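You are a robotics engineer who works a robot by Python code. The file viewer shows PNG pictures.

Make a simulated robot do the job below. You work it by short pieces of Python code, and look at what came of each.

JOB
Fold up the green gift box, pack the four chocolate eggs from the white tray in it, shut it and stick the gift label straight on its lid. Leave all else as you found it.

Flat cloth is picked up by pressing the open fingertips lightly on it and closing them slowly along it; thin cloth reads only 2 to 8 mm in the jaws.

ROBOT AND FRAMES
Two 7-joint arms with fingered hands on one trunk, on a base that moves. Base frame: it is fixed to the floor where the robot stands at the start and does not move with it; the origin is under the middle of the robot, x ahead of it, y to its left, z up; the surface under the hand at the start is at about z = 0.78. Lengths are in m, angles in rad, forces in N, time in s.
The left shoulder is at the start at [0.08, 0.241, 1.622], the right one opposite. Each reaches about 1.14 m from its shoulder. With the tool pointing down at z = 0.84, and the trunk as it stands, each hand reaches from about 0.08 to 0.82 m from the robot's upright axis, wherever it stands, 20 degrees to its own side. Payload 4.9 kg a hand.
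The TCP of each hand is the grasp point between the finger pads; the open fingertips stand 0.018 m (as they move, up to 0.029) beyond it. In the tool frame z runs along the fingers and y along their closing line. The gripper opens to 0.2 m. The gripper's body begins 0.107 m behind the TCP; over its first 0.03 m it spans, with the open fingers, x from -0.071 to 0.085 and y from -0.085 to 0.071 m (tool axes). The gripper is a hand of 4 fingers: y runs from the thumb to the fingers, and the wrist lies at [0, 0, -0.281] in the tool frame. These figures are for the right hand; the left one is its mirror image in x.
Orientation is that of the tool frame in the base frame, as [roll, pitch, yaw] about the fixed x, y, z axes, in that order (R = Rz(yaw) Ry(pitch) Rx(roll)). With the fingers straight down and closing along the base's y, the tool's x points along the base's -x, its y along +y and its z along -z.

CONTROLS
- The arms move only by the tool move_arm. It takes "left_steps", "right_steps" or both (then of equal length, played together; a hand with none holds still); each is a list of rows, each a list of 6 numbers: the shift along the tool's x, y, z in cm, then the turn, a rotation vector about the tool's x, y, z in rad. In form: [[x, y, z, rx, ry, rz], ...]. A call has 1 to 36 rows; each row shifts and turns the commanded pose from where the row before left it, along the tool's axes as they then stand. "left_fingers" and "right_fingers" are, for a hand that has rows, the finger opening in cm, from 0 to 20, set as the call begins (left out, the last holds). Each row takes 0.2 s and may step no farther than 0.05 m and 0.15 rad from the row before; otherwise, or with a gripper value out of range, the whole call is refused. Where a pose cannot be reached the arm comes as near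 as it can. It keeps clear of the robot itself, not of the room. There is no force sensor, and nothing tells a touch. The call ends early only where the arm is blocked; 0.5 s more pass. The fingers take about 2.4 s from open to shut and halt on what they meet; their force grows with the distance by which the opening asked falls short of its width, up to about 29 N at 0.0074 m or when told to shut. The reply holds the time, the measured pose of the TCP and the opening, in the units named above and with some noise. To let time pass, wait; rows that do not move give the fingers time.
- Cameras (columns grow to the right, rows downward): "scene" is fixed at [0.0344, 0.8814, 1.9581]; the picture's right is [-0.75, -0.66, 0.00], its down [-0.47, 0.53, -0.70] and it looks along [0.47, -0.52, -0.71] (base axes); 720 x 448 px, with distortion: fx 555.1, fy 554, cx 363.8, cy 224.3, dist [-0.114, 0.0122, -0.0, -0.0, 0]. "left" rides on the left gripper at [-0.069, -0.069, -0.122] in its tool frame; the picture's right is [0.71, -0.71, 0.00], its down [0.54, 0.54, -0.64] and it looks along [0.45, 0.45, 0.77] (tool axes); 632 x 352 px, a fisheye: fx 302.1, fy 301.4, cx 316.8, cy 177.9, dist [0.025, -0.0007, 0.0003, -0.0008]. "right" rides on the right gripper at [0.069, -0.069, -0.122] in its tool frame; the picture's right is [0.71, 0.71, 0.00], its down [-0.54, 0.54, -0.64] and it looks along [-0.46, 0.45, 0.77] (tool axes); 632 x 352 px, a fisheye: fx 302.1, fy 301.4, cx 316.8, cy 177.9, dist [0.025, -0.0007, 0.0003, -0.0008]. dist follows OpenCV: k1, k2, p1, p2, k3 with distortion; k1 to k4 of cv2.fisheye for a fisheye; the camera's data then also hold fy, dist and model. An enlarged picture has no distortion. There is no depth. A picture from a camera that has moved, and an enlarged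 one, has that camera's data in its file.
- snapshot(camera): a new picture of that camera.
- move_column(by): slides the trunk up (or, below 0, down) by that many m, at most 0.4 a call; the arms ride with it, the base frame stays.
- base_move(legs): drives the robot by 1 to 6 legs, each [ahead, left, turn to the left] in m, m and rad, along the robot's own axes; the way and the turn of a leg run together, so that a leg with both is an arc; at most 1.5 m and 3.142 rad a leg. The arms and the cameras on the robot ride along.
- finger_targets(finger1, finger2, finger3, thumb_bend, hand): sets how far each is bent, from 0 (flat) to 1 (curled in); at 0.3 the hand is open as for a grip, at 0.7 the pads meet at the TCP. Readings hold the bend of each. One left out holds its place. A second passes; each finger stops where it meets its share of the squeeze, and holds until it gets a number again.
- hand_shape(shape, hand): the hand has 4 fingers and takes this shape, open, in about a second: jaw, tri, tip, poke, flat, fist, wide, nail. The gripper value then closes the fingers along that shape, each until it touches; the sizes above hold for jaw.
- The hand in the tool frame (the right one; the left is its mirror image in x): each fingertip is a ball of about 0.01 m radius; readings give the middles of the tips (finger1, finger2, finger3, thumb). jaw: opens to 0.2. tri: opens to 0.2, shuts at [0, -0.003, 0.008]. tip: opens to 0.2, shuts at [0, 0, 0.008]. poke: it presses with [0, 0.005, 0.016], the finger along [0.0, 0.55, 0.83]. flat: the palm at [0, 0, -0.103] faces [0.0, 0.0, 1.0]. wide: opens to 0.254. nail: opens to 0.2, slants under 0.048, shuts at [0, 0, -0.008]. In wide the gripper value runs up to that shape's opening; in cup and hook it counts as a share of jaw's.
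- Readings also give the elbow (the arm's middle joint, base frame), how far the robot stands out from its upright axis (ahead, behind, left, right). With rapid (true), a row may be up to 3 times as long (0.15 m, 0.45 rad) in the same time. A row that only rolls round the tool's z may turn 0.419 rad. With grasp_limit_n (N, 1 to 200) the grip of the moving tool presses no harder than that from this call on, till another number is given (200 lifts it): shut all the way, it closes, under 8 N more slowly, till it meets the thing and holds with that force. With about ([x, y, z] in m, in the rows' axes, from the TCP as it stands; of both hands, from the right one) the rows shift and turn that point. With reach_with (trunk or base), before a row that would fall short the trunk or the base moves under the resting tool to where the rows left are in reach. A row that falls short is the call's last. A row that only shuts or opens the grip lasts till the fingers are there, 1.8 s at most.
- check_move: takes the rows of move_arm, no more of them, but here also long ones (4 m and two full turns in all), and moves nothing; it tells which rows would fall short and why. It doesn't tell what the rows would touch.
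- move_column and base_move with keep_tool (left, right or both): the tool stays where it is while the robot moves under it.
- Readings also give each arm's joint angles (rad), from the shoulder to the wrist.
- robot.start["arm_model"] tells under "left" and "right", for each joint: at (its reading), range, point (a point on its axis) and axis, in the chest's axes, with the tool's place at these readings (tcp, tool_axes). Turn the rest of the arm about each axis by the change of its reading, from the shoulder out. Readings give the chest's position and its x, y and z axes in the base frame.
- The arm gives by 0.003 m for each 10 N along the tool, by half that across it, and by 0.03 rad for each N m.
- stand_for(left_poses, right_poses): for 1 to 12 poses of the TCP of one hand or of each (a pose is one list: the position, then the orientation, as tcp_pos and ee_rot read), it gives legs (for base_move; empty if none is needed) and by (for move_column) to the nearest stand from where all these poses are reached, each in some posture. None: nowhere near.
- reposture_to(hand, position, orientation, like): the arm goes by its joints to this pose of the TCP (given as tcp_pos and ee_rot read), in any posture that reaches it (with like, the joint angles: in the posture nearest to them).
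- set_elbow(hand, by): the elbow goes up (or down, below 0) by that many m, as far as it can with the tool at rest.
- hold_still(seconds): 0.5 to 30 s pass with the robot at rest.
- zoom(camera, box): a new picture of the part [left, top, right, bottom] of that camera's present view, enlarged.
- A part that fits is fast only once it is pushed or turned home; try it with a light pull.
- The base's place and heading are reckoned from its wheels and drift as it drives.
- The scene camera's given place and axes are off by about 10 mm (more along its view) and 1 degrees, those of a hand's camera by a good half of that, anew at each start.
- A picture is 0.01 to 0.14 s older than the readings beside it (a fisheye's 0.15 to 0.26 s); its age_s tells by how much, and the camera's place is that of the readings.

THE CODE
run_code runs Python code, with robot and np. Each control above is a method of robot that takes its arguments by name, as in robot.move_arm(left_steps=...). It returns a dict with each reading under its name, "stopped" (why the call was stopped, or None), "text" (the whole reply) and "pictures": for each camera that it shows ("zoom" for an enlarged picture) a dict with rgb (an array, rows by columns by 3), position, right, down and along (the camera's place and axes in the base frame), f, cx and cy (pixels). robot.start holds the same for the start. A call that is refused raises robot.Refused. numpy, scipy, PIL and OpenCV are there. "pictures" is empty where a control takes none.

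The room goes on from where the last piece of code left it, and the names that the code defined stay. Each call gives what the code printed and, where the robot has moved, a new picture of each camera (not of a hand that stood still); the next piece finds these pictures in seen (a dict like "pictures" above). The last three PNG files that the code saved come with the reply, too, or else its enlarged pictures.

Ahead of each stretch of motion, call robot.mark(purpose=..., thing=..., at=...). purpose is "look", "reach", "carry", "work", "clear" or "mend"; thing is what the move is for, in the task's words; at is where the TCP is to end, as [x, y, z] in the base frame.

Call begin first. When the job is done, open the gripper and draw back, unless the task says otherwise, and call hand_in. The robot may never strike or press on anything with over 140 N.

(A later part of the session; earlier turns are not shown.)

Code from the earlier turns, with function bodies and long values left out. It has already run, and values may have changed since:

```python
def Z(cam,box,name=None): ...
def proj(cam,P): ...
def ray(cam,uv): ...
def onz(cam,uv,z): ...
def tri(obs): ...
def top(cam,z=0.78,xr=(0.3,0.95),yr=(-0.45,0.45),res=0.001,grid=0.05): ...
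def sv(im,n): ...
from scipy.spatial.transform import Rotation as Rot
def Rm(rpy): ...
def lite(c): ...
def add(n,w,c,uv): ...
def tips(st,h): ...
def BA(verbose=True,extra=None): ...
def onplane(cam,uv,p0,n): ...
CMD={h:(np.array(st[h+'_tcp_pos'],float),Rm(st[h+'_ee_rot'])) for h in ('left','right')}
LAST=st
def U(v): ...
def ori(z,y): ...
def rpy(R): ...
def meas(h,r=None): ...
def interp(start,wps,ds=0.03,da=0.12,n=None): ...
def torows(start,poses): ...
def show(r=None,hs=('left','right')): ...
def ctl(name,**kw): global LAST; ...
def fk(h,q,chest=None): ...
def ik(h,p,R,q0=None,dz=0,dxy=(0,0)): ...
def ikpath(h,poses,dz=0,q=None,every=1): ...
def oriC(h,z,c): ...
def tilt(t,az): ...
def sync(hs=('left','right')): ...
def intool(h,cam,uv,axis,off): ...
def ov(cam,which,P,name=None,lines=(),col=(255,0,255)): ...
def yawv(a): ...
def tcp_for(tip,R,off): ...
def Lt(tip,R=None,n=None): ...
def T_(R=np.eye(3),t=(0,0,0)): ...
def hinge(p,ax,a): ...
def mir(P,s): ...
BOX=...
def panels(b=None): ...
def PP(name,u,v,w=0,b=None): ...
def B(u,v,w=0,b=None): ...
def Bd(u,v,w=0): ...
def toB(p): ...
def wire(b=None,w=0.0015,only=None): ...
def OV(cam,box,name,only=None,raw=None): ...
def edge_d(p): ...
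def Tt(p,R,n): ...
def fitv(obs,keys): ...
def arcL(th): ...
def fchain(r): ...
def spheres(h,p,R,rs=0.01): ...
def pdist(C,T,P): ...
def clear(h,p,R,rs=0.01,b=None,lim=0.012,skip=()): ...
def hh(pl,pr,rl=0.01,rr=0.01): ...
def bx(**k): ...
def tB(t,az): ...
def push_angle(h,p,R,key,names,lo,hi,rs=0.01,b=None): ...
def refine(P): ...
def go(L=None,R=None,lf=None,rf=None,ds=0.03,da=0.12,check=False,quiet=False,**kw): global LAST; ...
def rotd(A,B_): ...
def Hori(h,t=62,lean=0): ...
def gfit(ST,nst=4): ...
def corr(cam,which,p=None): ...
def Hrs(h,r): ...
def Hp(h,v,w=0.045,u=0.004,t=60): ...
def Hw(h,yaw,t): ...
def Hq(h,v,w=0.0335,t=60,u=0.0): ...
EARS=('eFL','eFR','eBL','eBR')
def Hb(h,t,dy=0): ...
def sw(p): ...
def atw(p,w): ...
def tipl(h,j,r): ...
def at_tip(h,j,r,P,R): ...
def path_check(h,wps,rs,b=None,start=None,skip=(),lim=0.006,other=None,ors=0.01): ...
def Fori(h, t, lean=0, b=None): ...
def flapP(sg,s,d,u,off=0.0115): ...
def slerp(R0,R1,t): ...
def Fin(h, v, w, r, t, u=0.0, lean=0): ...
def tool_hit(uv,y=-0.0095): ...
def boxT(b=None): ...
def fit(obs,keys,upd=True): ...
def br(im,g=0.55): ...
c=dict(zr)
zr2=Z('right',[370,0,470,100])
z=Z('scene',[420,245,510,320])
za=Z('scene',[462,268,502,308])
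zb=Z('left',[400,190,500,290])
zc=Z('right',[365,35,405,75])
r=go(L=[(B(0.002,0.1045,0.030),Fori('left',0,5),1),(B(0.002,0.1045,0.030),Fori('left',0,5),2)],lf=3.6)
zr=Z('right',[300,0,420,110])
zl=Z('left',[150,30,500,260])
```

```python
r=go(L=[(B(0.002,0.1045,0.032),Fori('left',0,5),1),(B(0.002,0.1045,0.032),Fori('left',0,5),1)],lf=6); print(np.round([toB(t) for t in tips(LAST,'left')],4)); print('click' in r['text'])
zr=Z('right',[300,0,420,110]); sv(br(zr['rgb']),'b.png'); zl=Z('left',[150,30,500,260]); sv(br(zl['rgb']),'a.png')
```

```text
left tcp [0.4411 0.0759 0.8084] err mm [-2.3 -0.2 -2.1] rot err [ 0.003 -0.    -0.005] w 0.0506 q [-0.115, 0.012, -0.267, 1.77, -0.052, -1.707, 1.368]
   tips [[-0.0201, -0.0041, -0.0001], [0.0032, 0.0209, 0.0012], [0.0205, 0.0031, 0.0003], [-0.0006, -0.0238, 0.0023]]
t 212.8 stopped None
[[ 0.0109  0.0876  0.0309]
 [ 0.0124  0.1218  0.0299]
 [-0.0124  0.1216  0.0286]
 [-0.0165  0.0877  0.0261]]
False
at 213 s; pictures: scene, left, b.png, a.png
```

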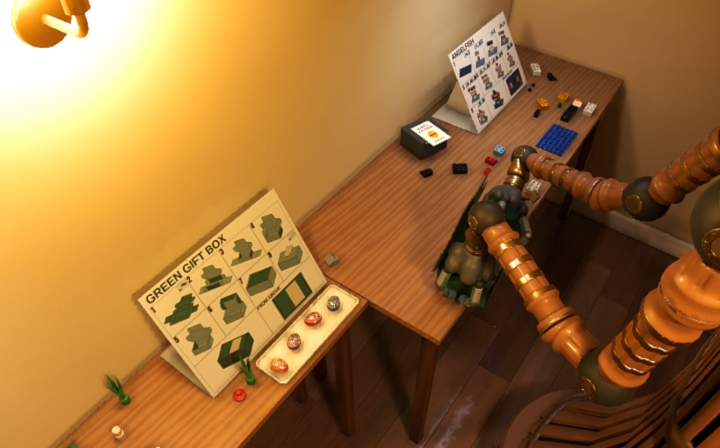

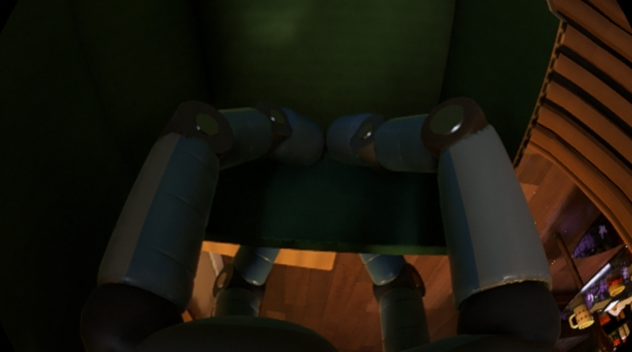

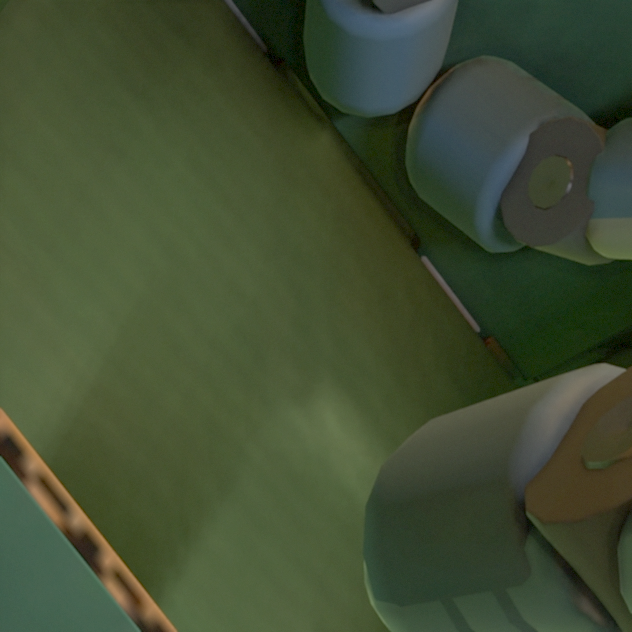

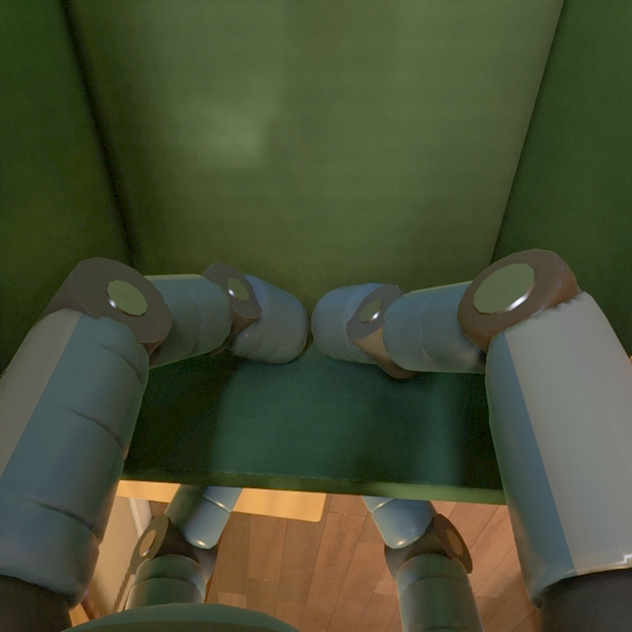

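```python
RLF=Fori('left',0,4)
robot.mark(purpose='work',thing='top of the left inner wall of the green gift box: press the tabs home',at=B(0.003,0.1045,0.097).tolist())
r=go(L=[(B(0.002,0.1045,0.075),RLF,2),(B(0.002,0.1045,0.112),RLF,1)],quiet=True)
zl=Z('left',[150,30,500,260]); sv(br(zl['rgb']),'a.png')
r=go(L=[(B(0.003,0.1045,0.112),RLF,1)],lf=0,quiet=True)
r=ctl('finger_targets',hand='right',finger2=0.45,thumb_bend=0.44); show(r)
zr=Z('right',[300,0,560,130]); sv(br(zr['rgb']),'b.png'); zl=Z('left',[150,30,500,260]); sv(br(zl['rgb']),'c.png')
```

```text
left tcp [0.4429 0.0757 0.8924] err mm [-1.4 -0.6  1.9] rot err [ 0.005 -0.003 -0.005] w 0.0 q [-0.12, 0.061, -0.265, 1.922, -0.031, -1.918, 1.368]
   tips [[-0.0108, 0.0003, 0.009], [0.0005, 0.0081, 0.0101], [0.0111, 0.0015, 0.0088], [-0.0003, -0.0068, 0.0082]]
right tcp [ 0.483  -0.118   0.8034] err mm [-0.7  1.7  2.9] rot err [-0.015 -0.004  0.006] w 0.0767 q [-0.024, 0.326, 0.38, 0.993, 0.834, -1.899, -0.506]
   tips [[0.0517, 0.0008, 0.0084], [0.0006, 0.0791, 0.0067], [0.0269, 0.0003, -0.061], [-0.0004, -0.076, 0.0073]]
t 217.4 stopped None
at 217 s; pictures: scene, left, a.png, b.png, c.png
```

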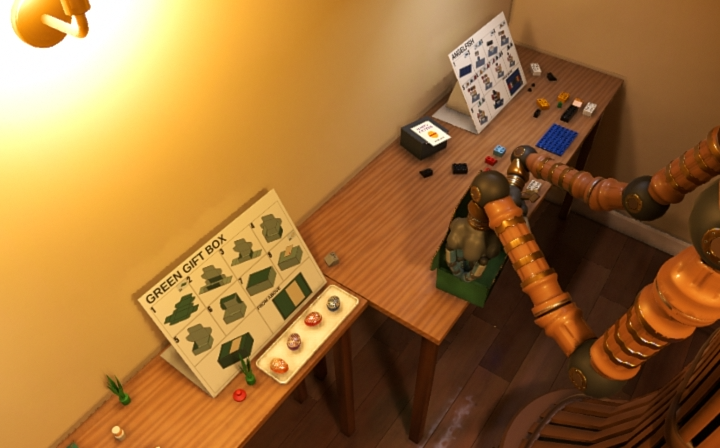

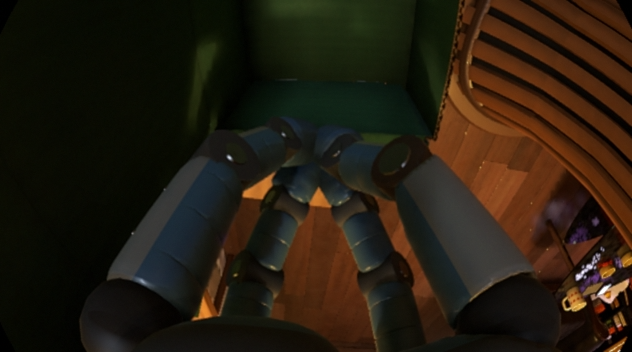

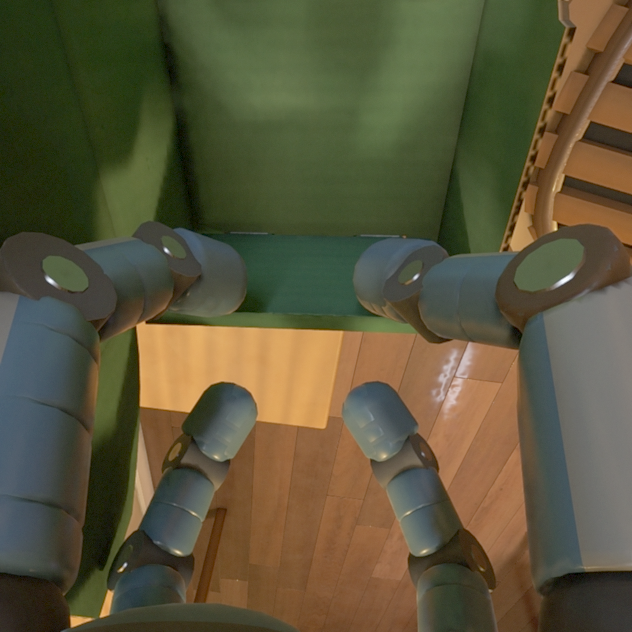

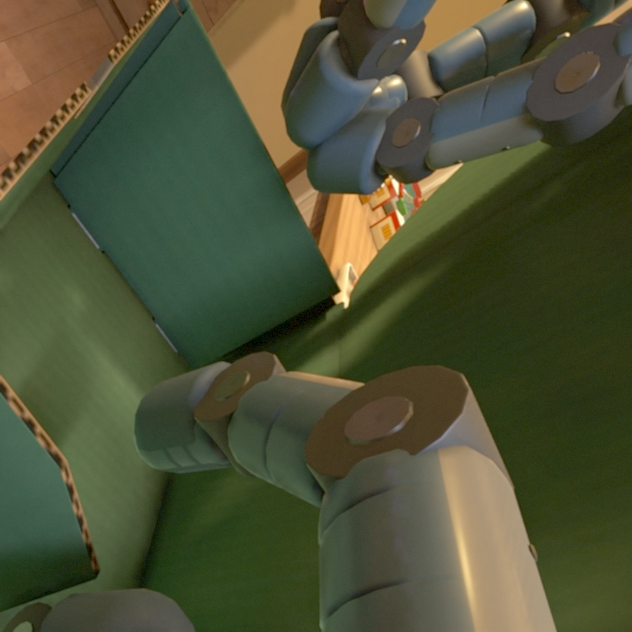

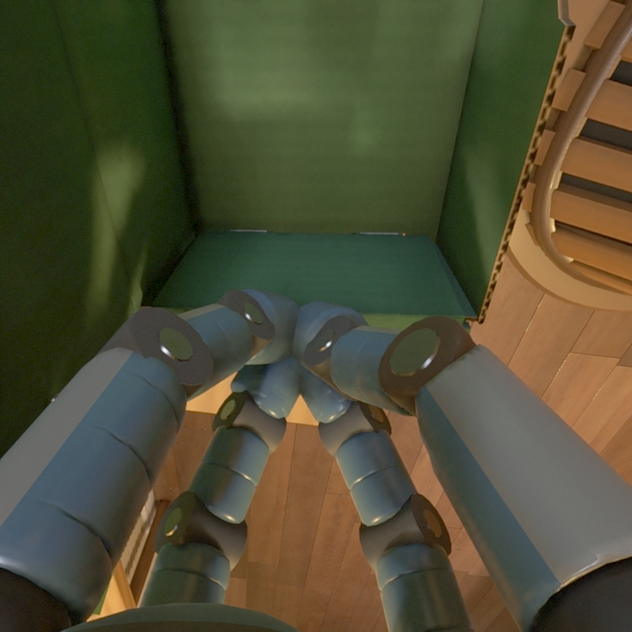

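```python
obs=[('left',zl,(473,318),'aL',(-0.064,0.1937,-0.0015)),('left',zl,(250,231),'base',(0.035,0.1002,0.003)),('left',zl,(381,234),'base',(-0.035,0.1002,0.003)),('right',zr,(187,7),'aL',(-0.064,0.1937,-0.0015)),('right',zr,(338,291),'aL',(0.064,0.1937,-0.0015)),('right',zr,(86,230),'base',(-0.035,0.1002,0.003)),('right',zr,(166,336),'base',(0.035,0.1002,0.003))]
fit(obs,['x','y','yaw','sL'],upd=False)
print(np.round([toB(t) for t in tips(LAST,'left')],4), toB(PP('aL',0,0.19035)))
```

```text
{'x': 0.4639, 'y': -0.0293, 'yaw': 12.3917, 'sL': 90.4532} res mm [[-0.3, -1.2], [0.3, 0.4], [1.0, -0.4], [1.0, -2.1], [2.3, 0.4], [0.6, -0.7], [1.8, 0.6]]
[[ 0.0099  0.0968  0.1055]
 [ 0.0076  0.1103  0.1042]
 [-0.0046  0.1132  0.1047]
 [-0.0025  0.0993  0.1054]] [-0.       0.10515  0.08   ]
at 217 s; pictures: none, as the robot has not moved
```

```python
BOX.update(x=0.4639,y=-0.0288,yaw=12.35)
r=go(L=[(B(0.004,0.1048,0.104),RLF,1),(B(0.004,0.1048,0.094),RLF,2)]); print(np.round([toB(t) for t in tips(LAST,'left')],4)); print('click' in r['text'])
zr=Z('right',[300,0,420,110]); sv(br(zr['rgb']),'b.png'); zr=Z('right',[300,0,560,130]); sv(br(zr['rgb']),'c.png')
```

```text
left tcp [0.4448 0.0731 0.8814] err mm [-0.6 -1.3  8.9] rot err [ 0.006 -0.    -0.007] w 0.0 q [-0.122, 0.061, -0.265, 1.894, -0.031, -1.892, 1.372]
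   tips [[-0.0108, 0.0003, 0.009], [-0.0011, 0.0081, 0.0089], [0.0103, 0.0014, 0.0094], [-0.0003, -0.0068, 0.0082]]
t 218.5 stopped None
[[ 0.0115  0.0962  0.0944]
 [ 0.0103  0.1086  0.0945]
 [-0.0024  0.112   0.0931]
 [-0.0009  0.0987  0.0944]]
False
at 218 s; pictures: scene, left, b.png, c.png
```

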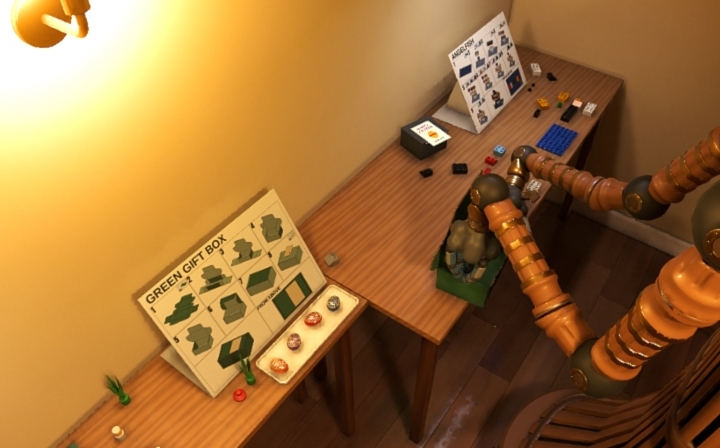

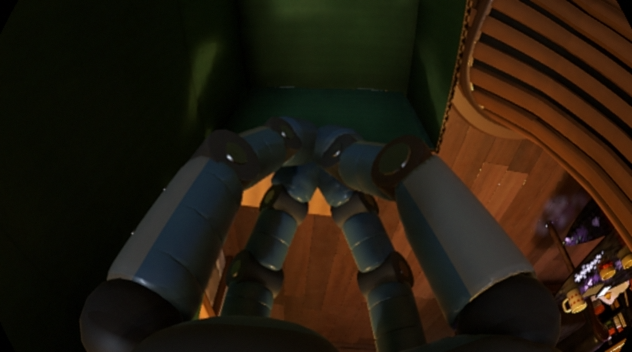

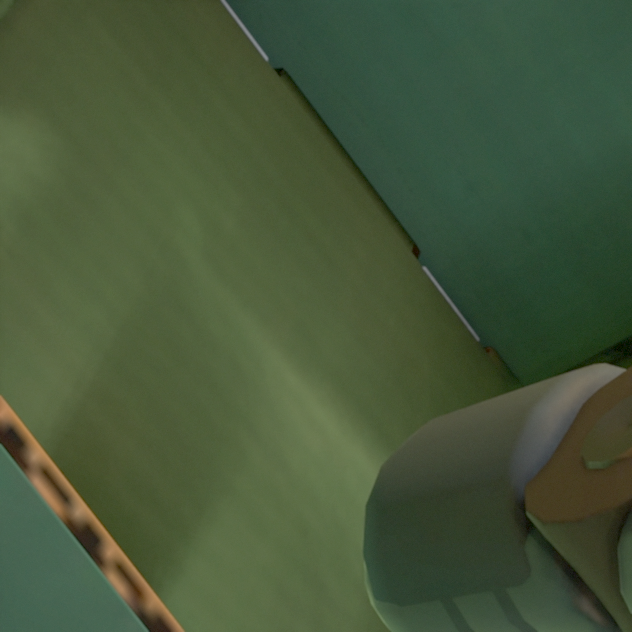

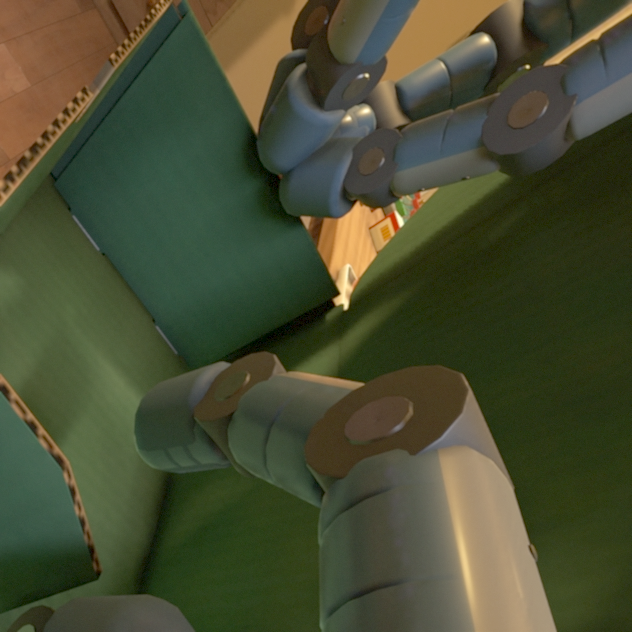

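```python
r=go(L=[(B(0.004,0.1048,0.105),RLF,1),(B(0.002,0.110,0.105),RLF,1),(B(0.002,0.110,0.0935),RLF,2)]); print(np.round([toB(t) for t in tips(LAST,'left')],4)); print('click' in r['text'])
zr=Z('right',[300,0,420,110]); sv(br(zr['rgb']),'b.png'); zr=Z('right',[300,0,560,130]); sv(br(zr['rgb']),'c.png'); zl=Z('left',[250,50,410,130]); sv(br(zl['rgb']),'a.png')
```

```text
left tcp [0.4405 0.0777 0.8806] err mm [-1.8 -1.4  8.6] rot err [-0.002 -0.005 -0.005] w 0.0 q [-0.117, 0.049, -0.258, 1.904, -0.028, -1.885, 1.361]
   tips [[-0.0105, 0.001, 0.0098], [0.0001, 0.0073, 0.0088], [0.0104, 0.0009, 0.0091], [0.0007, -0.0059, 0.008]]
t 219.8 stopped None
[[ 0.0087  0.1022  0.0929]
 [ 0.0057  0.1142  0.0937]
 [-0.006   0.1171  0.0925]
 [-0.0042  0.1054  0.0938]]
False
at 220 s; pictures: scene, left, b.png, c.png, a.png
```

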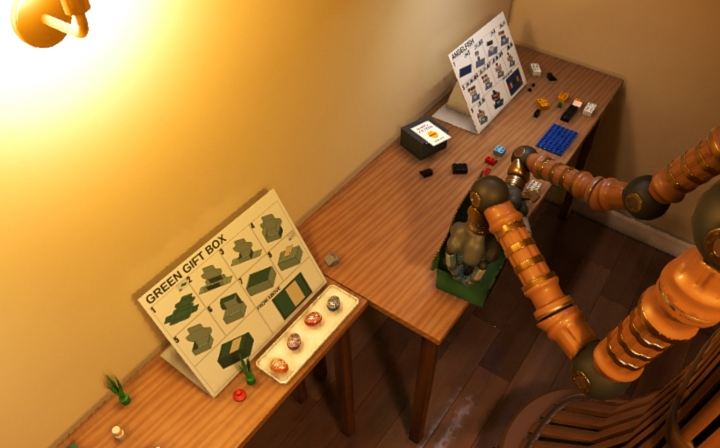

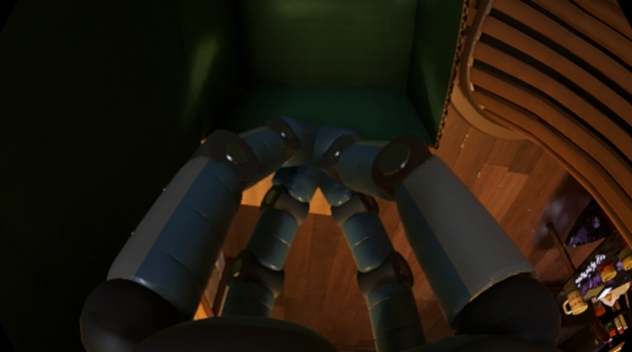

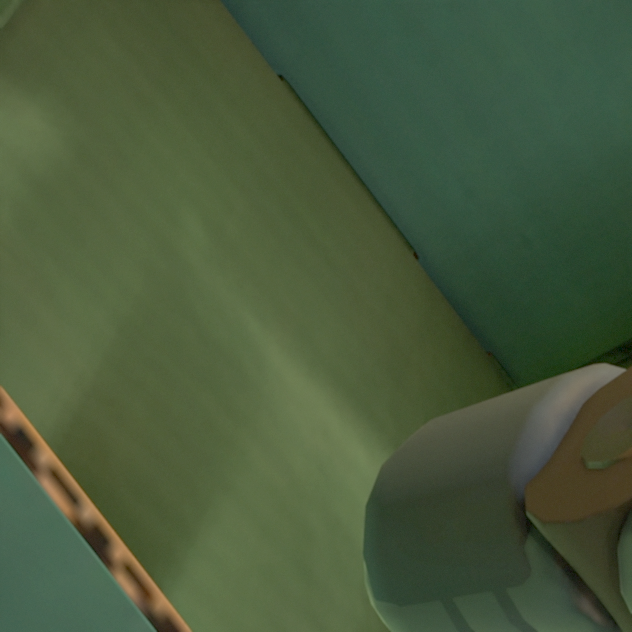

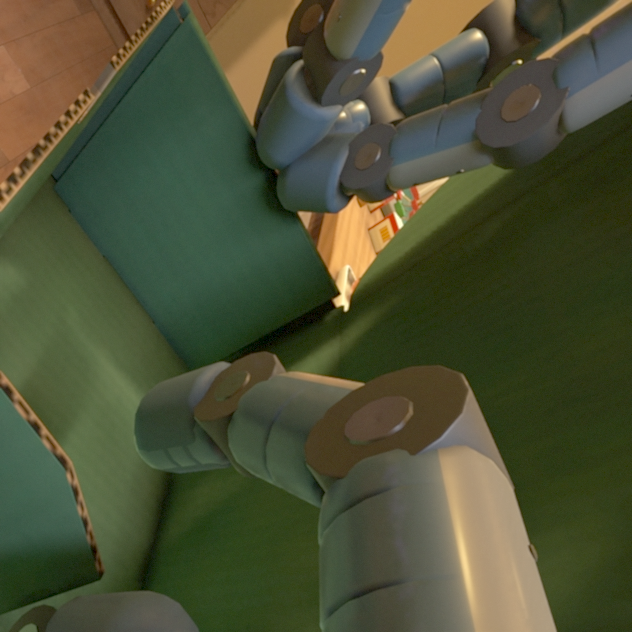

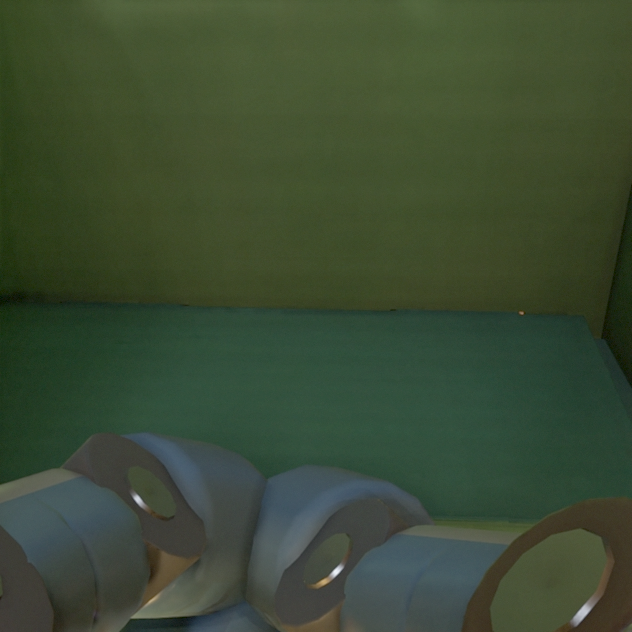

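```python
BOX.update(sL=90,aL=90,bL=90,eFL=90,eBL=90)
b2=bx(x=0.472,y=-0.029,yaw=0.0)
def carry(pose,b0,b1):
    Rz=Rot.from_euler('z',b1['yaw']-b0['yaw'],degrees=True).as_matrix(); return (B(0,0,0,b1)+Rz@(pose[0]-B(0,0,0,b0)),Rz@pose[1])
def Pori(h,t,lean,yaw):
    # rolled jaw, camera toward the robot; tilt t leans the hand to its own side, lean toward the robot
    s=1 if h=='left' else -1
    R=oriC(h,tilt(t,yaw-90*s),-yawv(yaw))
    return Rot.from_rotvec(-np.deg2rad(lean)*yawv(yaw+90)).as_matrix()@R
RLP=Pori('left',10,6,0)
pin=B(0.0,0.036,0.0195,b2)
pr,Rr=CMD['right']; up=np.array([0,0,0.0055]); e=carry((pr+up,Rr),BOX,b2)
pl,Rl=CMD['left']
Lw=[(pl+[0,0,0.03],Rl,1),(B(-0.012,0.05,0.125,b2),slerp(Rl,RLP,0.6),7),(B(-0.004,0.036,0.085,b2),RLP,4),(B(0,0.036,0.035,b2),RLP,2),(pin,RLP,1)]
Rw=[(pr,Rr,1),(pr+up,Rr,1),(e[0],e[1],4),(e[0]-[0,0,0.002],e[1],1)]
Pr=interp(CMD['right'],Rw)
path_check('left',Lw,0.01,lambda k:bx(x=np.interp(k,[1,5],[BOX['x'],0.472]),yaw=np.interp(k,[1,5],[BOX['yaw'],0])),other=e,ors=[0.05,0.08,0.01,0.075],lim=0.008)
go(L=Lw,R=Rw,check=True)
```

```text
0 [0.002 0.11  0.124] [-0.12  0.08 -0.26  1.92 -0.02 -1.94  1.37]  {'lid': (8, 'f1.0'), 'tuck': (-4, 'lobe')} (146, 'cam', 'f1.0')
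1 [0.003 0.101 0.124] [-0.12  0.08 -0.27  1.92 -0.02 -1.92  1.23]  {'tuck': (2, 'lobe'), 'wL': (5, 'f2.0')} (140, 'f1.1', 'f1.2')
2 [0.003 0.093 0.124] [-0.12  0.08 -0.28  1.92 -0.01 -1.9   1.09]  {} (130, 'f1.1', 'f1.2')
3 [0.004 0.084 0.124] [-0.12  0.08 -0.29  1.92  0.   -1.89  0.95]  {'tuck': (6, 'lobe')} (122, 'f1.1', 'f1.2')
4 [0.005 0.075 0.124] [-0.12  0.08 -0.3   1.91  0.01 -1.87  0.81]  {'tuck': (7, 'lobe')} (114, 'f1.1', 'f1.2')
5 [0.005 0.067 0.125] [-0.11  0.09 -0.31  1.91  0.03 -1.85  0.67]  {} (106, 'f1.1', 'f1.2')
6 [0.006 0.058 0.125] [-0.11  0.09 -0.32  1.9   0.04 -1.84  0.53]  {'tuck': (7, 'lobe')} (99, 'f1.1', 'f1.2')
7 [0.007 0.049 0.125] [-0.11  0.1  -0.33  1.89  0.06 -1.83  0.39]  {'tuck': (5, 'lobe')} (93, 'f1.2', 'f1.2')
8 [0.008 0.046 0.115] [-0.09  0.1  -0.34  1.87  0.08 -1.8   0.2 ]  {'tuck': (5, 'lobe')} (85, 'f1.1', 'f1.2')
9 [0.009 0.042 0.105] [-0.08  0.09 -0.34  1.85  0.11 -1.77  0.02]  {'tuck': (7, 'lobe')} (79, 'f1.1', 'f1.2')
10 [0.01  0.038 0.095] [-0.07  0.1  -0.35  1.82  0.13 -1.74 -0.16]  {} (74, 'f1.1', 'f1.2')
11 [0.012 0.034 0.085] [-0.06  0.1  -0.35  1.79  0.15 -1.72 -0.34]  {} (69, 'f2.1', 'f1.2')
12 [0.014 0.034 0.06 ] [-0.06  0.09 -0.35  1.73  0.15 -1.66 -0.36]  {} (63, 'f2.1', 'f1.2')
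13 [0.016 0.033 0.035] [-0.06  0.09 -0.35  1.68  0.15 -1.6  -0.37]  {'aL': (6, 'f4.0'), 'bL': (6, 'f4.0')} (58, 'f2.1', 'f1.2')
14 [0.016 0.033 0.019] [-0.06  0.09 -0.35  1.64  0.15 -1.56 -0.37]  {'base': (-5, 'f4.2'), 'eFL': (7, 'f4.0'), 'aL': (3, 'f4.0'), 'bL': (3, 'f4.0'), 'table': (-2, 'f4.2')} (56, 'f2.0', 'f1.2')
26 rows; every row is in reach
left fingertips at the last pose, as now bent (base frame): [[0.464, -0.003, 0.789], [0.477, 0.0, 0.79], [0.48, 0.013, 0.788], [0.467, 0.01, 0.788]]
right fingertips at the last pose, as now bent (base frame): [[0.47, -0.092, 0.849], [0.55, -0.114, 0.802], [0.471, -0.164, 0.856], [0.396, -0.114, 0.801]]
at 220 s; pictures: scene
```

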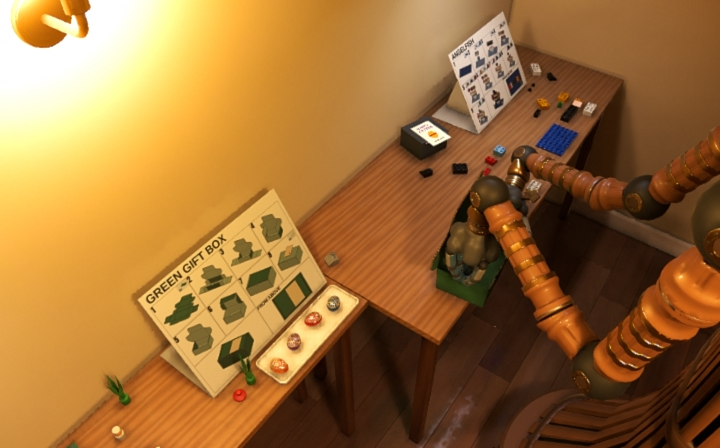

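```python
Lw=[(pl+[0,0,0.03]+Bd(-0.01,0),Rl,1),(B(-0.018,0.05,0.125,b2),slerp(Rl,RLP,0.65),9),(B(-0.006,0.034,0.075,b2),RLP,5)]
Rw=[(pr,Rr,1),(pr+up,Rr,1),(e[0],e[1],6),(e[0]-[0,0,0.003],e[1],1)]
robot.mark(purpose='carry',thing='green gift box: turn it so the right flap overhangs the table edge',at=e[0].tolist())
r=go(L=Lw,R=Rw)
BOX.update(b2)
z=OV('scene',[380,165,520,315],'a.png',raw='a0.png'); c=dict(seen['left']) ; zl=r['pictures']['left']; c=dict(zl); c['rgb']=br(zl['rgb']); ov(c,'left',[],'b.png',wire())
```

```text
left tcp [0.4644 0.0048 0.8504] err mm [-1.6 -0.2 -3.1] rot err [ 0.007 -0.005  0.   ] w 0.0 q [-0.096, 0.077, -0.323, 1.791, 0.133, -1.691, -0.347]
   tips [[-0.0111, -0.0002, 0.0096], [0.0003, 0.0085, 0.0097], [0.0104, 0.0009, 0.0091], [0.0004, -0.0073, 0.008]]
right tcp [ 0.4708 -0.1226  0.8071] err mm [-1.1 -0.5  4.1] rot err [-0.014 -0.     0.003] w 0.0767 q [-0.091, 0.157, 0.438, 1.222, 0.981, -1.775, -0.344]
   tips [[0.0517, 0.0008, 0.0084], [-0.0011, 0.0805, 0.0067], [0.026, 0.0, -0.0591], [-0.0001, -0.075, 0.009]]
t 223.6 stopped None
Traceback (most recent call last):
  File "code150", line 6, in <module>
    z=OV('scene',[380,165,520,315],'a.png',raw='a0.png'); c=dict(seen['left']) ; zl=r['pictures']['left']; c=dict(zl); c['rgb']=br(zl['rgb']); ov(c,'left',[],'b.png',wire())
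                                                                                    ~~~~~~~~~~~~~^^^^^^^^
KeyError: 'left'
at 224 s; pictures: scene, right, left, a.png, a0.png
```

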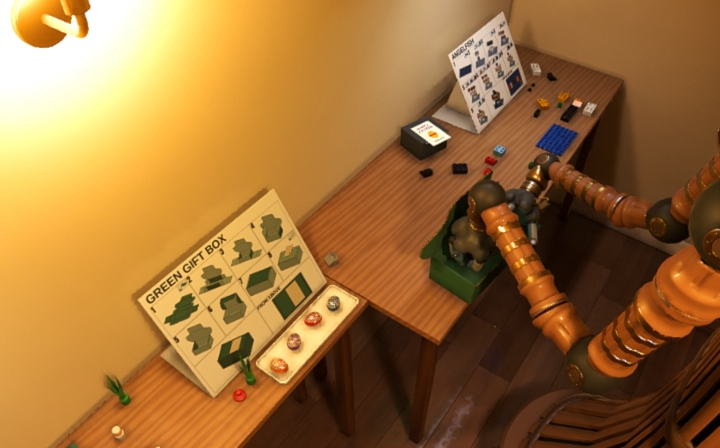

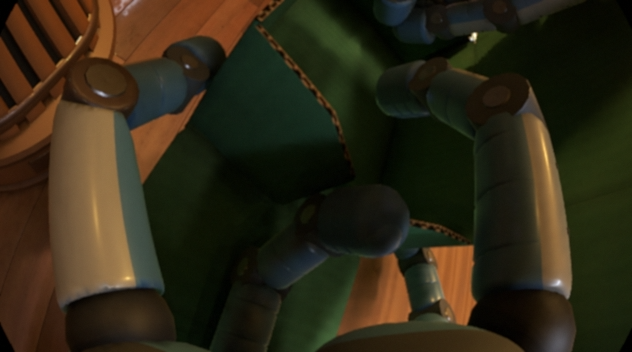

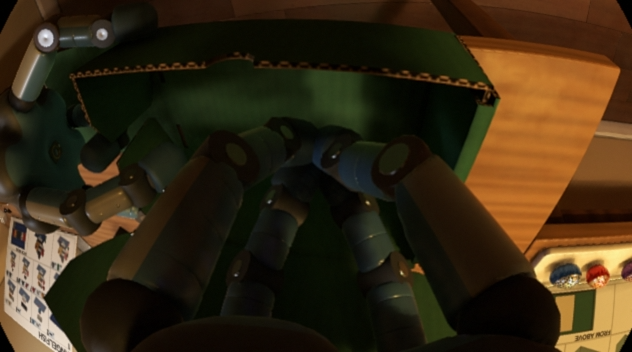

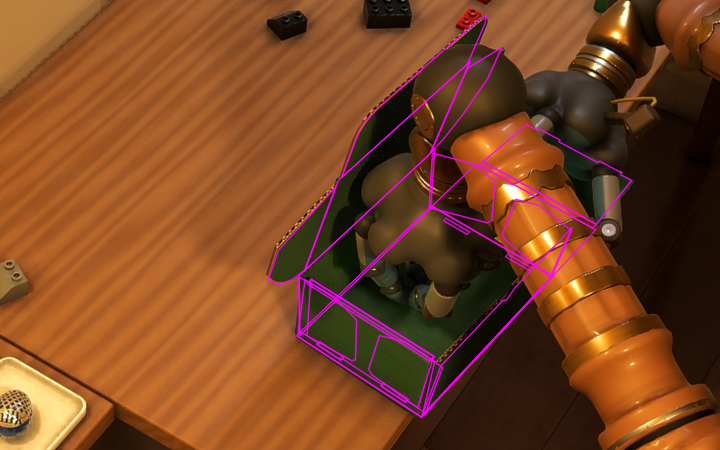

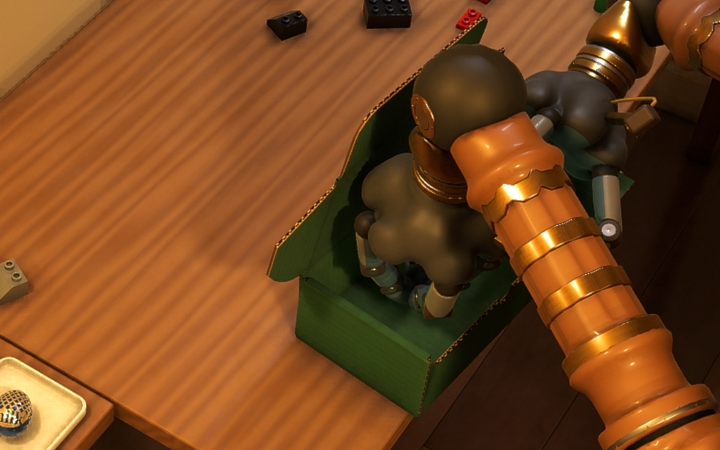

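```python
BOX.update(x=0.4725,y=-0.0285,front=89,back=86)
robot.mark(purpose='reach',thing='floor panel of the green gift box',at=B(0,0.036,0.0195).tolist())
r=go(L=[(B(0,0.036,0.035),RLP,2),(B(0,0.036,0.019),RLP,1)])
robot.mark(purpose='clear',thing='front and back walls of the green gift box',at=B(0,-0.175,0.066).tolist())
r=ctl('finger_targets',hand='right',finger2=0.38,thumb_bend=0.38,finger3=0.72); show(r,('right',))
RFR=Fori('right',60)
Rw=[(B(-0.001,-0.135,0.04),Hw('right',0,63),2),(B(-0.002,-0.17,0.058),slerp(Hw('right',0,60),RFR,0.3),2)]
r=go(R=Rw)
z=OV('scene',[380,165,520,315],'a.png'); zl=Z('left',[0,0,330,260]); sv(br(zl['rgb']),'b.png')
```

```text
left tcp [0.4737 0.0062 0.8035] err mm [ 1.2 -1.3  6. ] rot err [ 0.009 -0.006  0.002] w 0.0 q [-0.094, 0.079, -0.319, 1.672, 0.131, -1.574, -0.368]
   tips [[-0.0108, 0.001, 0.0091], [-0.0002, 0.0082, 0.0101], [0.0097, 0.0012, 0.0092], [0.0004, -0.0073, 0.008]]
t 224.6 stopped None
right tcp [ 0.4707 -0.1225  0.8072] err mm [-1.2 -0.4  4.2] rot err [-0.014 -0.003  0.001] w 0.0875 q [-0.091, 0.157, 0.438, 1.22, 0.983, -1.773, -0.346]
   tips [[0.0517, 0.0008, 0.0084], [-0.0006, 0.0875, 0.006], [0.0268, 0.0003, -0.0533], [-0.0006, -0.0878, 0.0081]]
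t 225.9 stopped None
right tcp [ 0.468  -0.1983  0.8387] err mm [-2.5  0.2  2.2] rot err [-0.002  0.003  0.001] w 0.0914 q [-0.002, 0.175, 0.482, 1.332, 0.887, -1.923, -0.089]
   tips [[0.0517, 0.0008, 0.0084], [0.0001, 0.0893, 0.0083], [0.0198, 0.0, -0.0376], [0.0002, -0.0931, 0.0087]]
t 227.3 stopped None
at 227 s; pictures: scene, right, left, a.png, b.png
```

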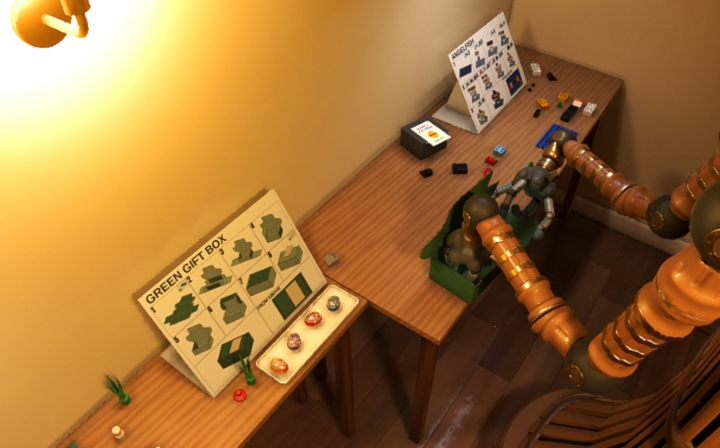

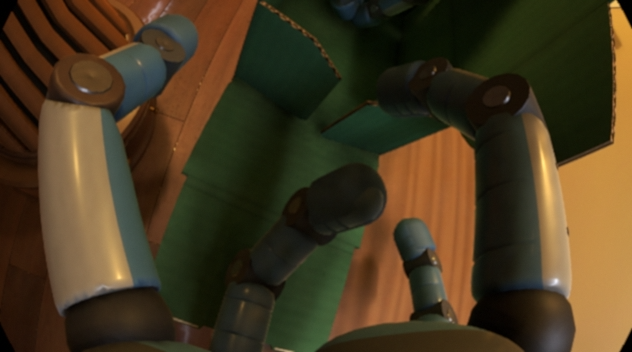

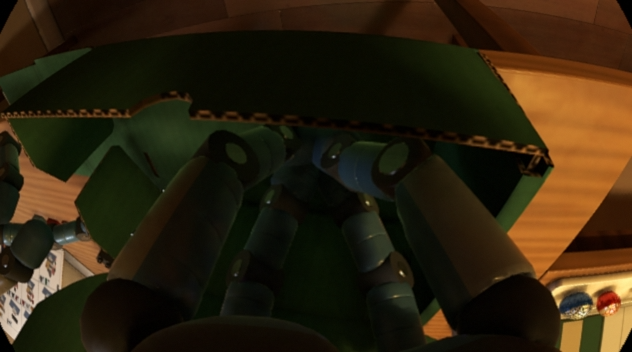

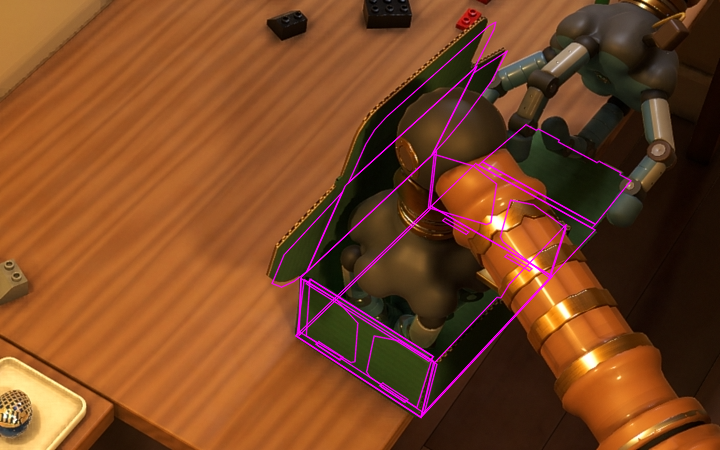

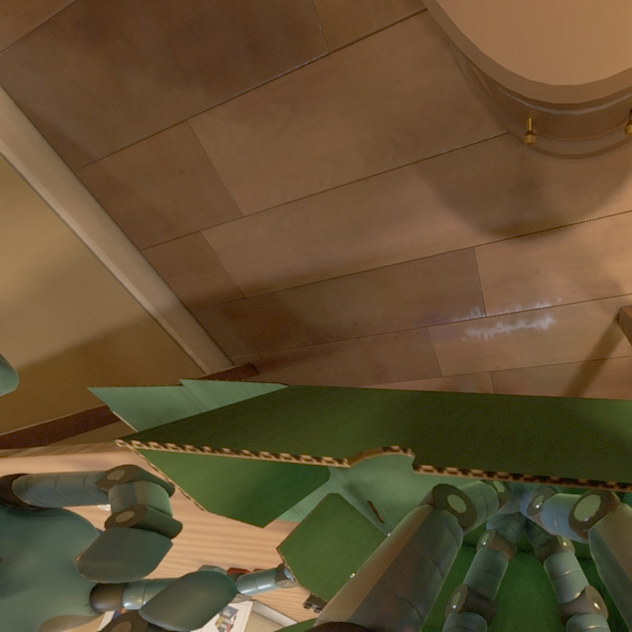

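```python
zr=Z('right',[150,0,450,200]); sv(br(zr['rgb']),'a.png')
c=dict(zr); c['rgb']=br(zr['rgb']); ov(c,'right',[],'b.png',wire())
c=dict(zl); c['rgb']=br(zl['rgb']); ov(c,'left',[],'c.png',wire())
```

```text
at 227 s; pictures: a.png, b.png, c.png
```

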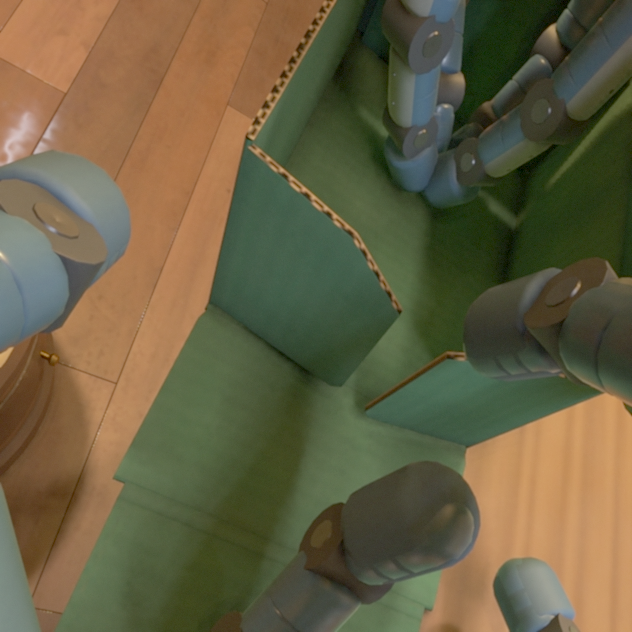

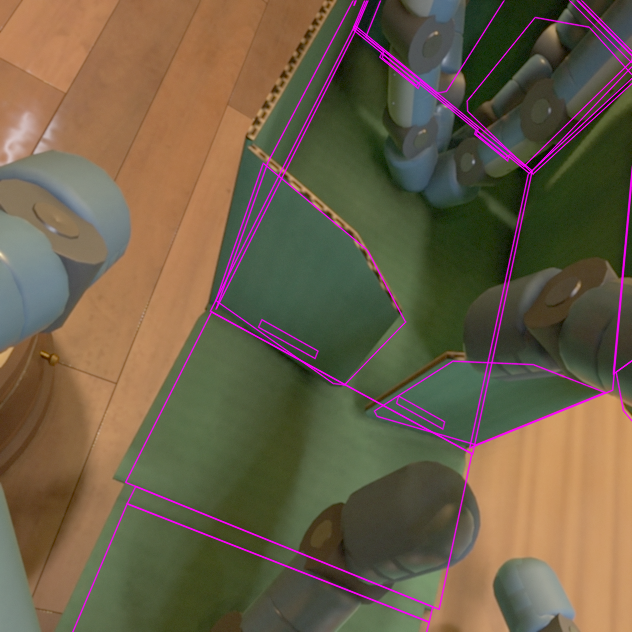

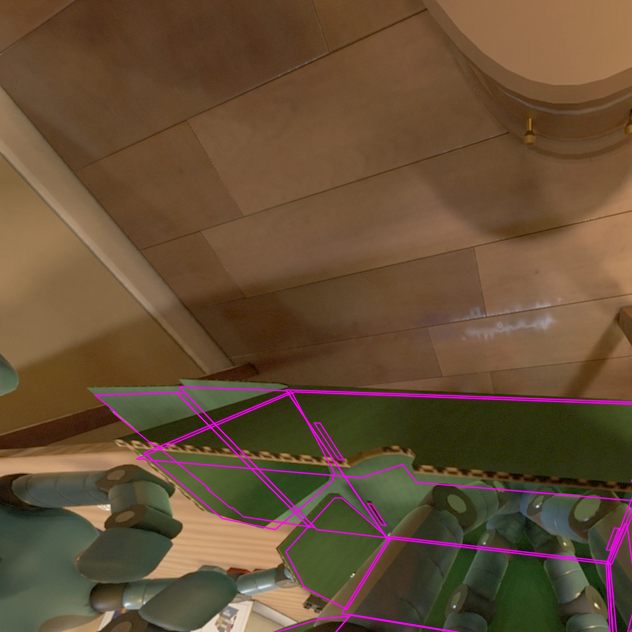

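```python
obs=[('right',zr,(249,136),'front',(-0.1435,-0.1052,0)),('right',zr,(400,311),'eFR',(-0.126,-0.167,0)),('right',zr,(115,479),'sR',(-0.0675,-0.187)),('right',zr,(431,609),'sR',(0.0675,-0.187)),('right',zr,(446,353),'eBR',(0.126,-0.167,0)),('right',zr,(366,409),'eBR',(0.073,-0.166,0)),('right',zr,(208,307),'base',(-0.068,-0.1075,0.0015)),
('left',zl,(117,442),'front',(-0.1435,-0.1052,0)),('left',zl,(88,388),'bR',(-0.06,-0.269)),('left',zl,(181,380),'sR',(-0.0675,-0.187)),('left',zl,(278,549),'eBR',(0.126,-0.167,0))]
fit(obs,['x','y','yaw','front','back','eFR','eBR'])
RFR=Fori('right',60)
Rw=[(B(-0.002,-0.165,0.068),RFR,4),(B(-0.002,-0.047,0.066),RFR,5)]
for v in (-0.12,-0.09,-0.06,-0.047):
    p=B(-0.002,v,0.066); print(v,[push_angle('right',p,RFR,k,[k],20,178,0.05) for k in ('eFR','eBR')],clear('right',p,RFR,0.05,skip=EARS),hh(meas('left'),(p,RFR),0.01,0.05),np.round(ik('right',p,RFR)[0],2))
go(R=Rw,check=True)
```

```text
{'x': 0.4717, 'y': -0.0281, 'yaw': -0.737, 'front': 86.5677, 'back': 86.204, 'eFR': 82.2705, 'eBR': 76.2519} res mm [[-0.8, 2.7], [-1.0, -0.5], [0.9, -1.6], [0.6, -0.7], [0.1, 1.4], [1.1, 0.5], [-0.5, -1.5], [0.3, -0.1], [-0.5, 0.2], [-7.1, 0.9], [4.6, -0.3]]
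-0.12 [(np.float64(69.0), 'eFR', 'f3.2'), (np.float64(71.0), 'eBR', 'f2.2')] {'wR': (0, 'f1.0')} (79, 'f1.0', 'f4.2') [-0.1   0.13  0.47  1.39  0.95 -1.84  0.55]
-0.09 [(np.float64(120.0), 'eFR', 'f3.2'), (np.float64(117.0), 'eBR', 'f2.2')] {'lid': (3, 'f1.0'), 'wR': (0, 'f1.0')} (50, 'f1.0', 'f4.2') [-0.14  0.1   0.43  1.42  0.97 -1.78  0.59]
-0.06 [(np.float64(152.0), 'eFR', 'f3.2'), (np.float64(147.0), 'eBR', 'f2.2')] {'front': (10, 'f3.1'), 'lid': (0, 'f1.0'), 'wR': (0, 'lobe')} (20, 'f1.0', 'f4.2') [-0.17  0.09  0.4   1.43  1.   -1.72  0.63]
-0.047 [(np.float64(158.0), 'eFR', 'f3.2'), (np.float64(154.0), 'eBR', 'f2.2')] {'front': (7, 'f3.0'), 'back': (11, 'f2.0'), 'lid': (0, 'f1.0'), 'wR': (0, 'lobe')} (7, 'f1.0', 'f4.2') [-0.19  0.08  0.38  1.44  1.   -1.7   0.65]
9 rows; every row is in reach
right fingertips at the last pose, as now bent (base frame): [[0.504, -0.049, 0.873], [0.53, -0.1, 0.787], [0.481, -0.1, 0.877], [0.402, -0.033, 0.899]]
at 227 s; pictures: scene
```

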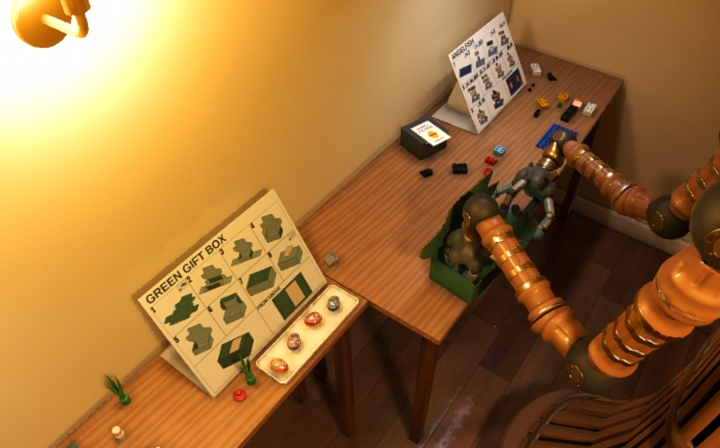

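```python
RFR=Fori('right',60,5)
robot.mark(purpose='work',thing='right ears of the green gift box',at=B(-0.003,-0.05,0.066).tolist())
r=go(R=[(B(-0.003,-0.16,0.069),RFR,6),(B(-0.003,-0.145,0.067),RFR,2)],rf=8,grasp_limit_n=18)
print(r['right_bend'])
for v in (-0.09,-0.05):
    p=B(-0.003,v,0.066); print(v,[push_angle('right',p,RFR,k,[k],20,178,0.05) for k in ('eFR','eBR')],clear('right',p,RFR,0.05,skip=EARS),hh(meas('left'),(p,RFR),0.01,0.05))
```

```text
right tcp [ 0.465  -0.1729  0.8471] err mm [-1.8  0.1  1.6] rot err [-0.007 -0.004 -0.002] w 0.0791 q [-0.08, 0.098, 0.489, 1.438, 0.958, -1.84, 0.464]
   tips [[0.0487, 0.0001, 0.0081], [-0.0005, 0.0484, 0.0085], [-0.0484, -0.0004, 0.0073], [0.0002, -0.049, 0.008]]
t 229.4 stopped None
[0.54, 0.54, 0.54, 0.54]
-0.09 [(np.float64(118.0), 'eFR', 'f3.2'), (np.float64(118.0), 'eBR', 'f2.2')] {'lid': (8, 'f1.0'), 'wR': (6, 'f1.0')} (49, 'f1.0', 'f4.2')
-0.05 [(np.float64(155.0), 'eFR', 'f3.2'), (np.float64(154.0), 'eBR', 'f2.2')] {'front': (8, 'f3.0'), 'back': (12, 'f2.1'), 'lid': (6, 'f1.0'), 'wR': (8, 'lobe')} (9, 'f1.0', 'f4.2')
at 229 s; pictures: scene, right
```

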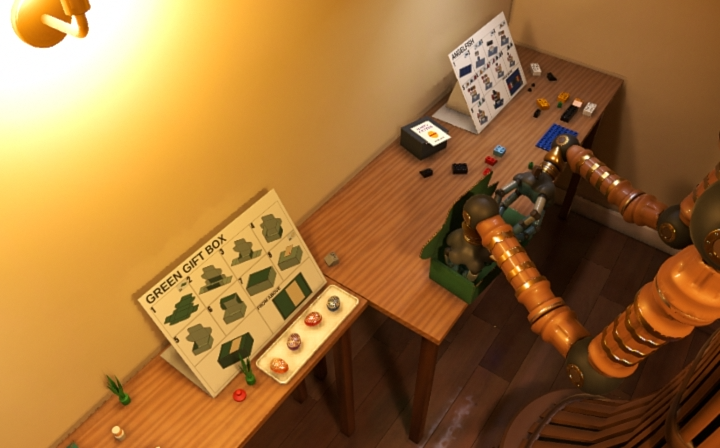

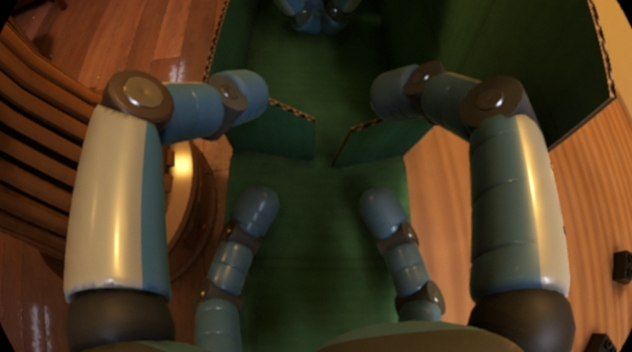

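```python
r=go(R=[(B(-0.002,-0.05,0.066),RFR,5),(B(-0.002,-0.05,0.066),RFR,4)])
zl=Z('left',[0,60,300,290]); sv(br(zl['rgb']),'a.png')
yw=BOX['yaw']; RT=Hw('right',yw-45,60)
pre=at_tip('right',2,0.05,B(-0.088,-0.272,-0.008),RT)
Rw=[(B(-0.003,-0.15,0.067),RFR,4),(B(-0.05,-0.24,0.07),slerp(RFR,RT,0.75),5),(pre[0],RT,2)]
robot.mark(purpose='reach',thing='right side flap of the green gift box',at=at_tip('right',2,0.05,B(-0.032,-0.25,-0.021),RT)[0].tolist())
r=go(R=Rw)
zl2=Z('left',[0,60,300,290]); sv(br(zl2['rgb']),'b.png')
```

```text
right tcp [ 0.4667 -0.0764  0.8454] err mm [-2.3  1.6  0.9] rot err [-0.01  -0.002 -0.   ] w 0.0792 q [-0.206, 0.038, 0.384, 1.497, 1.021, -1.649, 0.59]
   tips [[0.0487, 0.0001, 0.0081], [0.0003, 0.0496, 0.0082], [-0.0485, 0.001, 0.0079], [0.0002, -0.049, 0.008]]
t 231.5 stopped None
right tcp [ 0.3923 -0.2844  0.8197] err mm [-0.7  2.   1.8] rot err [-0.006  0.009 -0.001] w 0.0798 q [0.028, -0.356, 0.468, 1.756, 1.211, -1.241, 0.038]
   tips [[0.0487, 0.0001, 0.0081], [0.0003, 0.0496, 0.0082], [-0.0493, -0.0003, 0.0083], [0.0002, -0.049, 0.008]]
t 234.7 stopped None
at 235 s; pictures: scene, right, a.png, b.png
```

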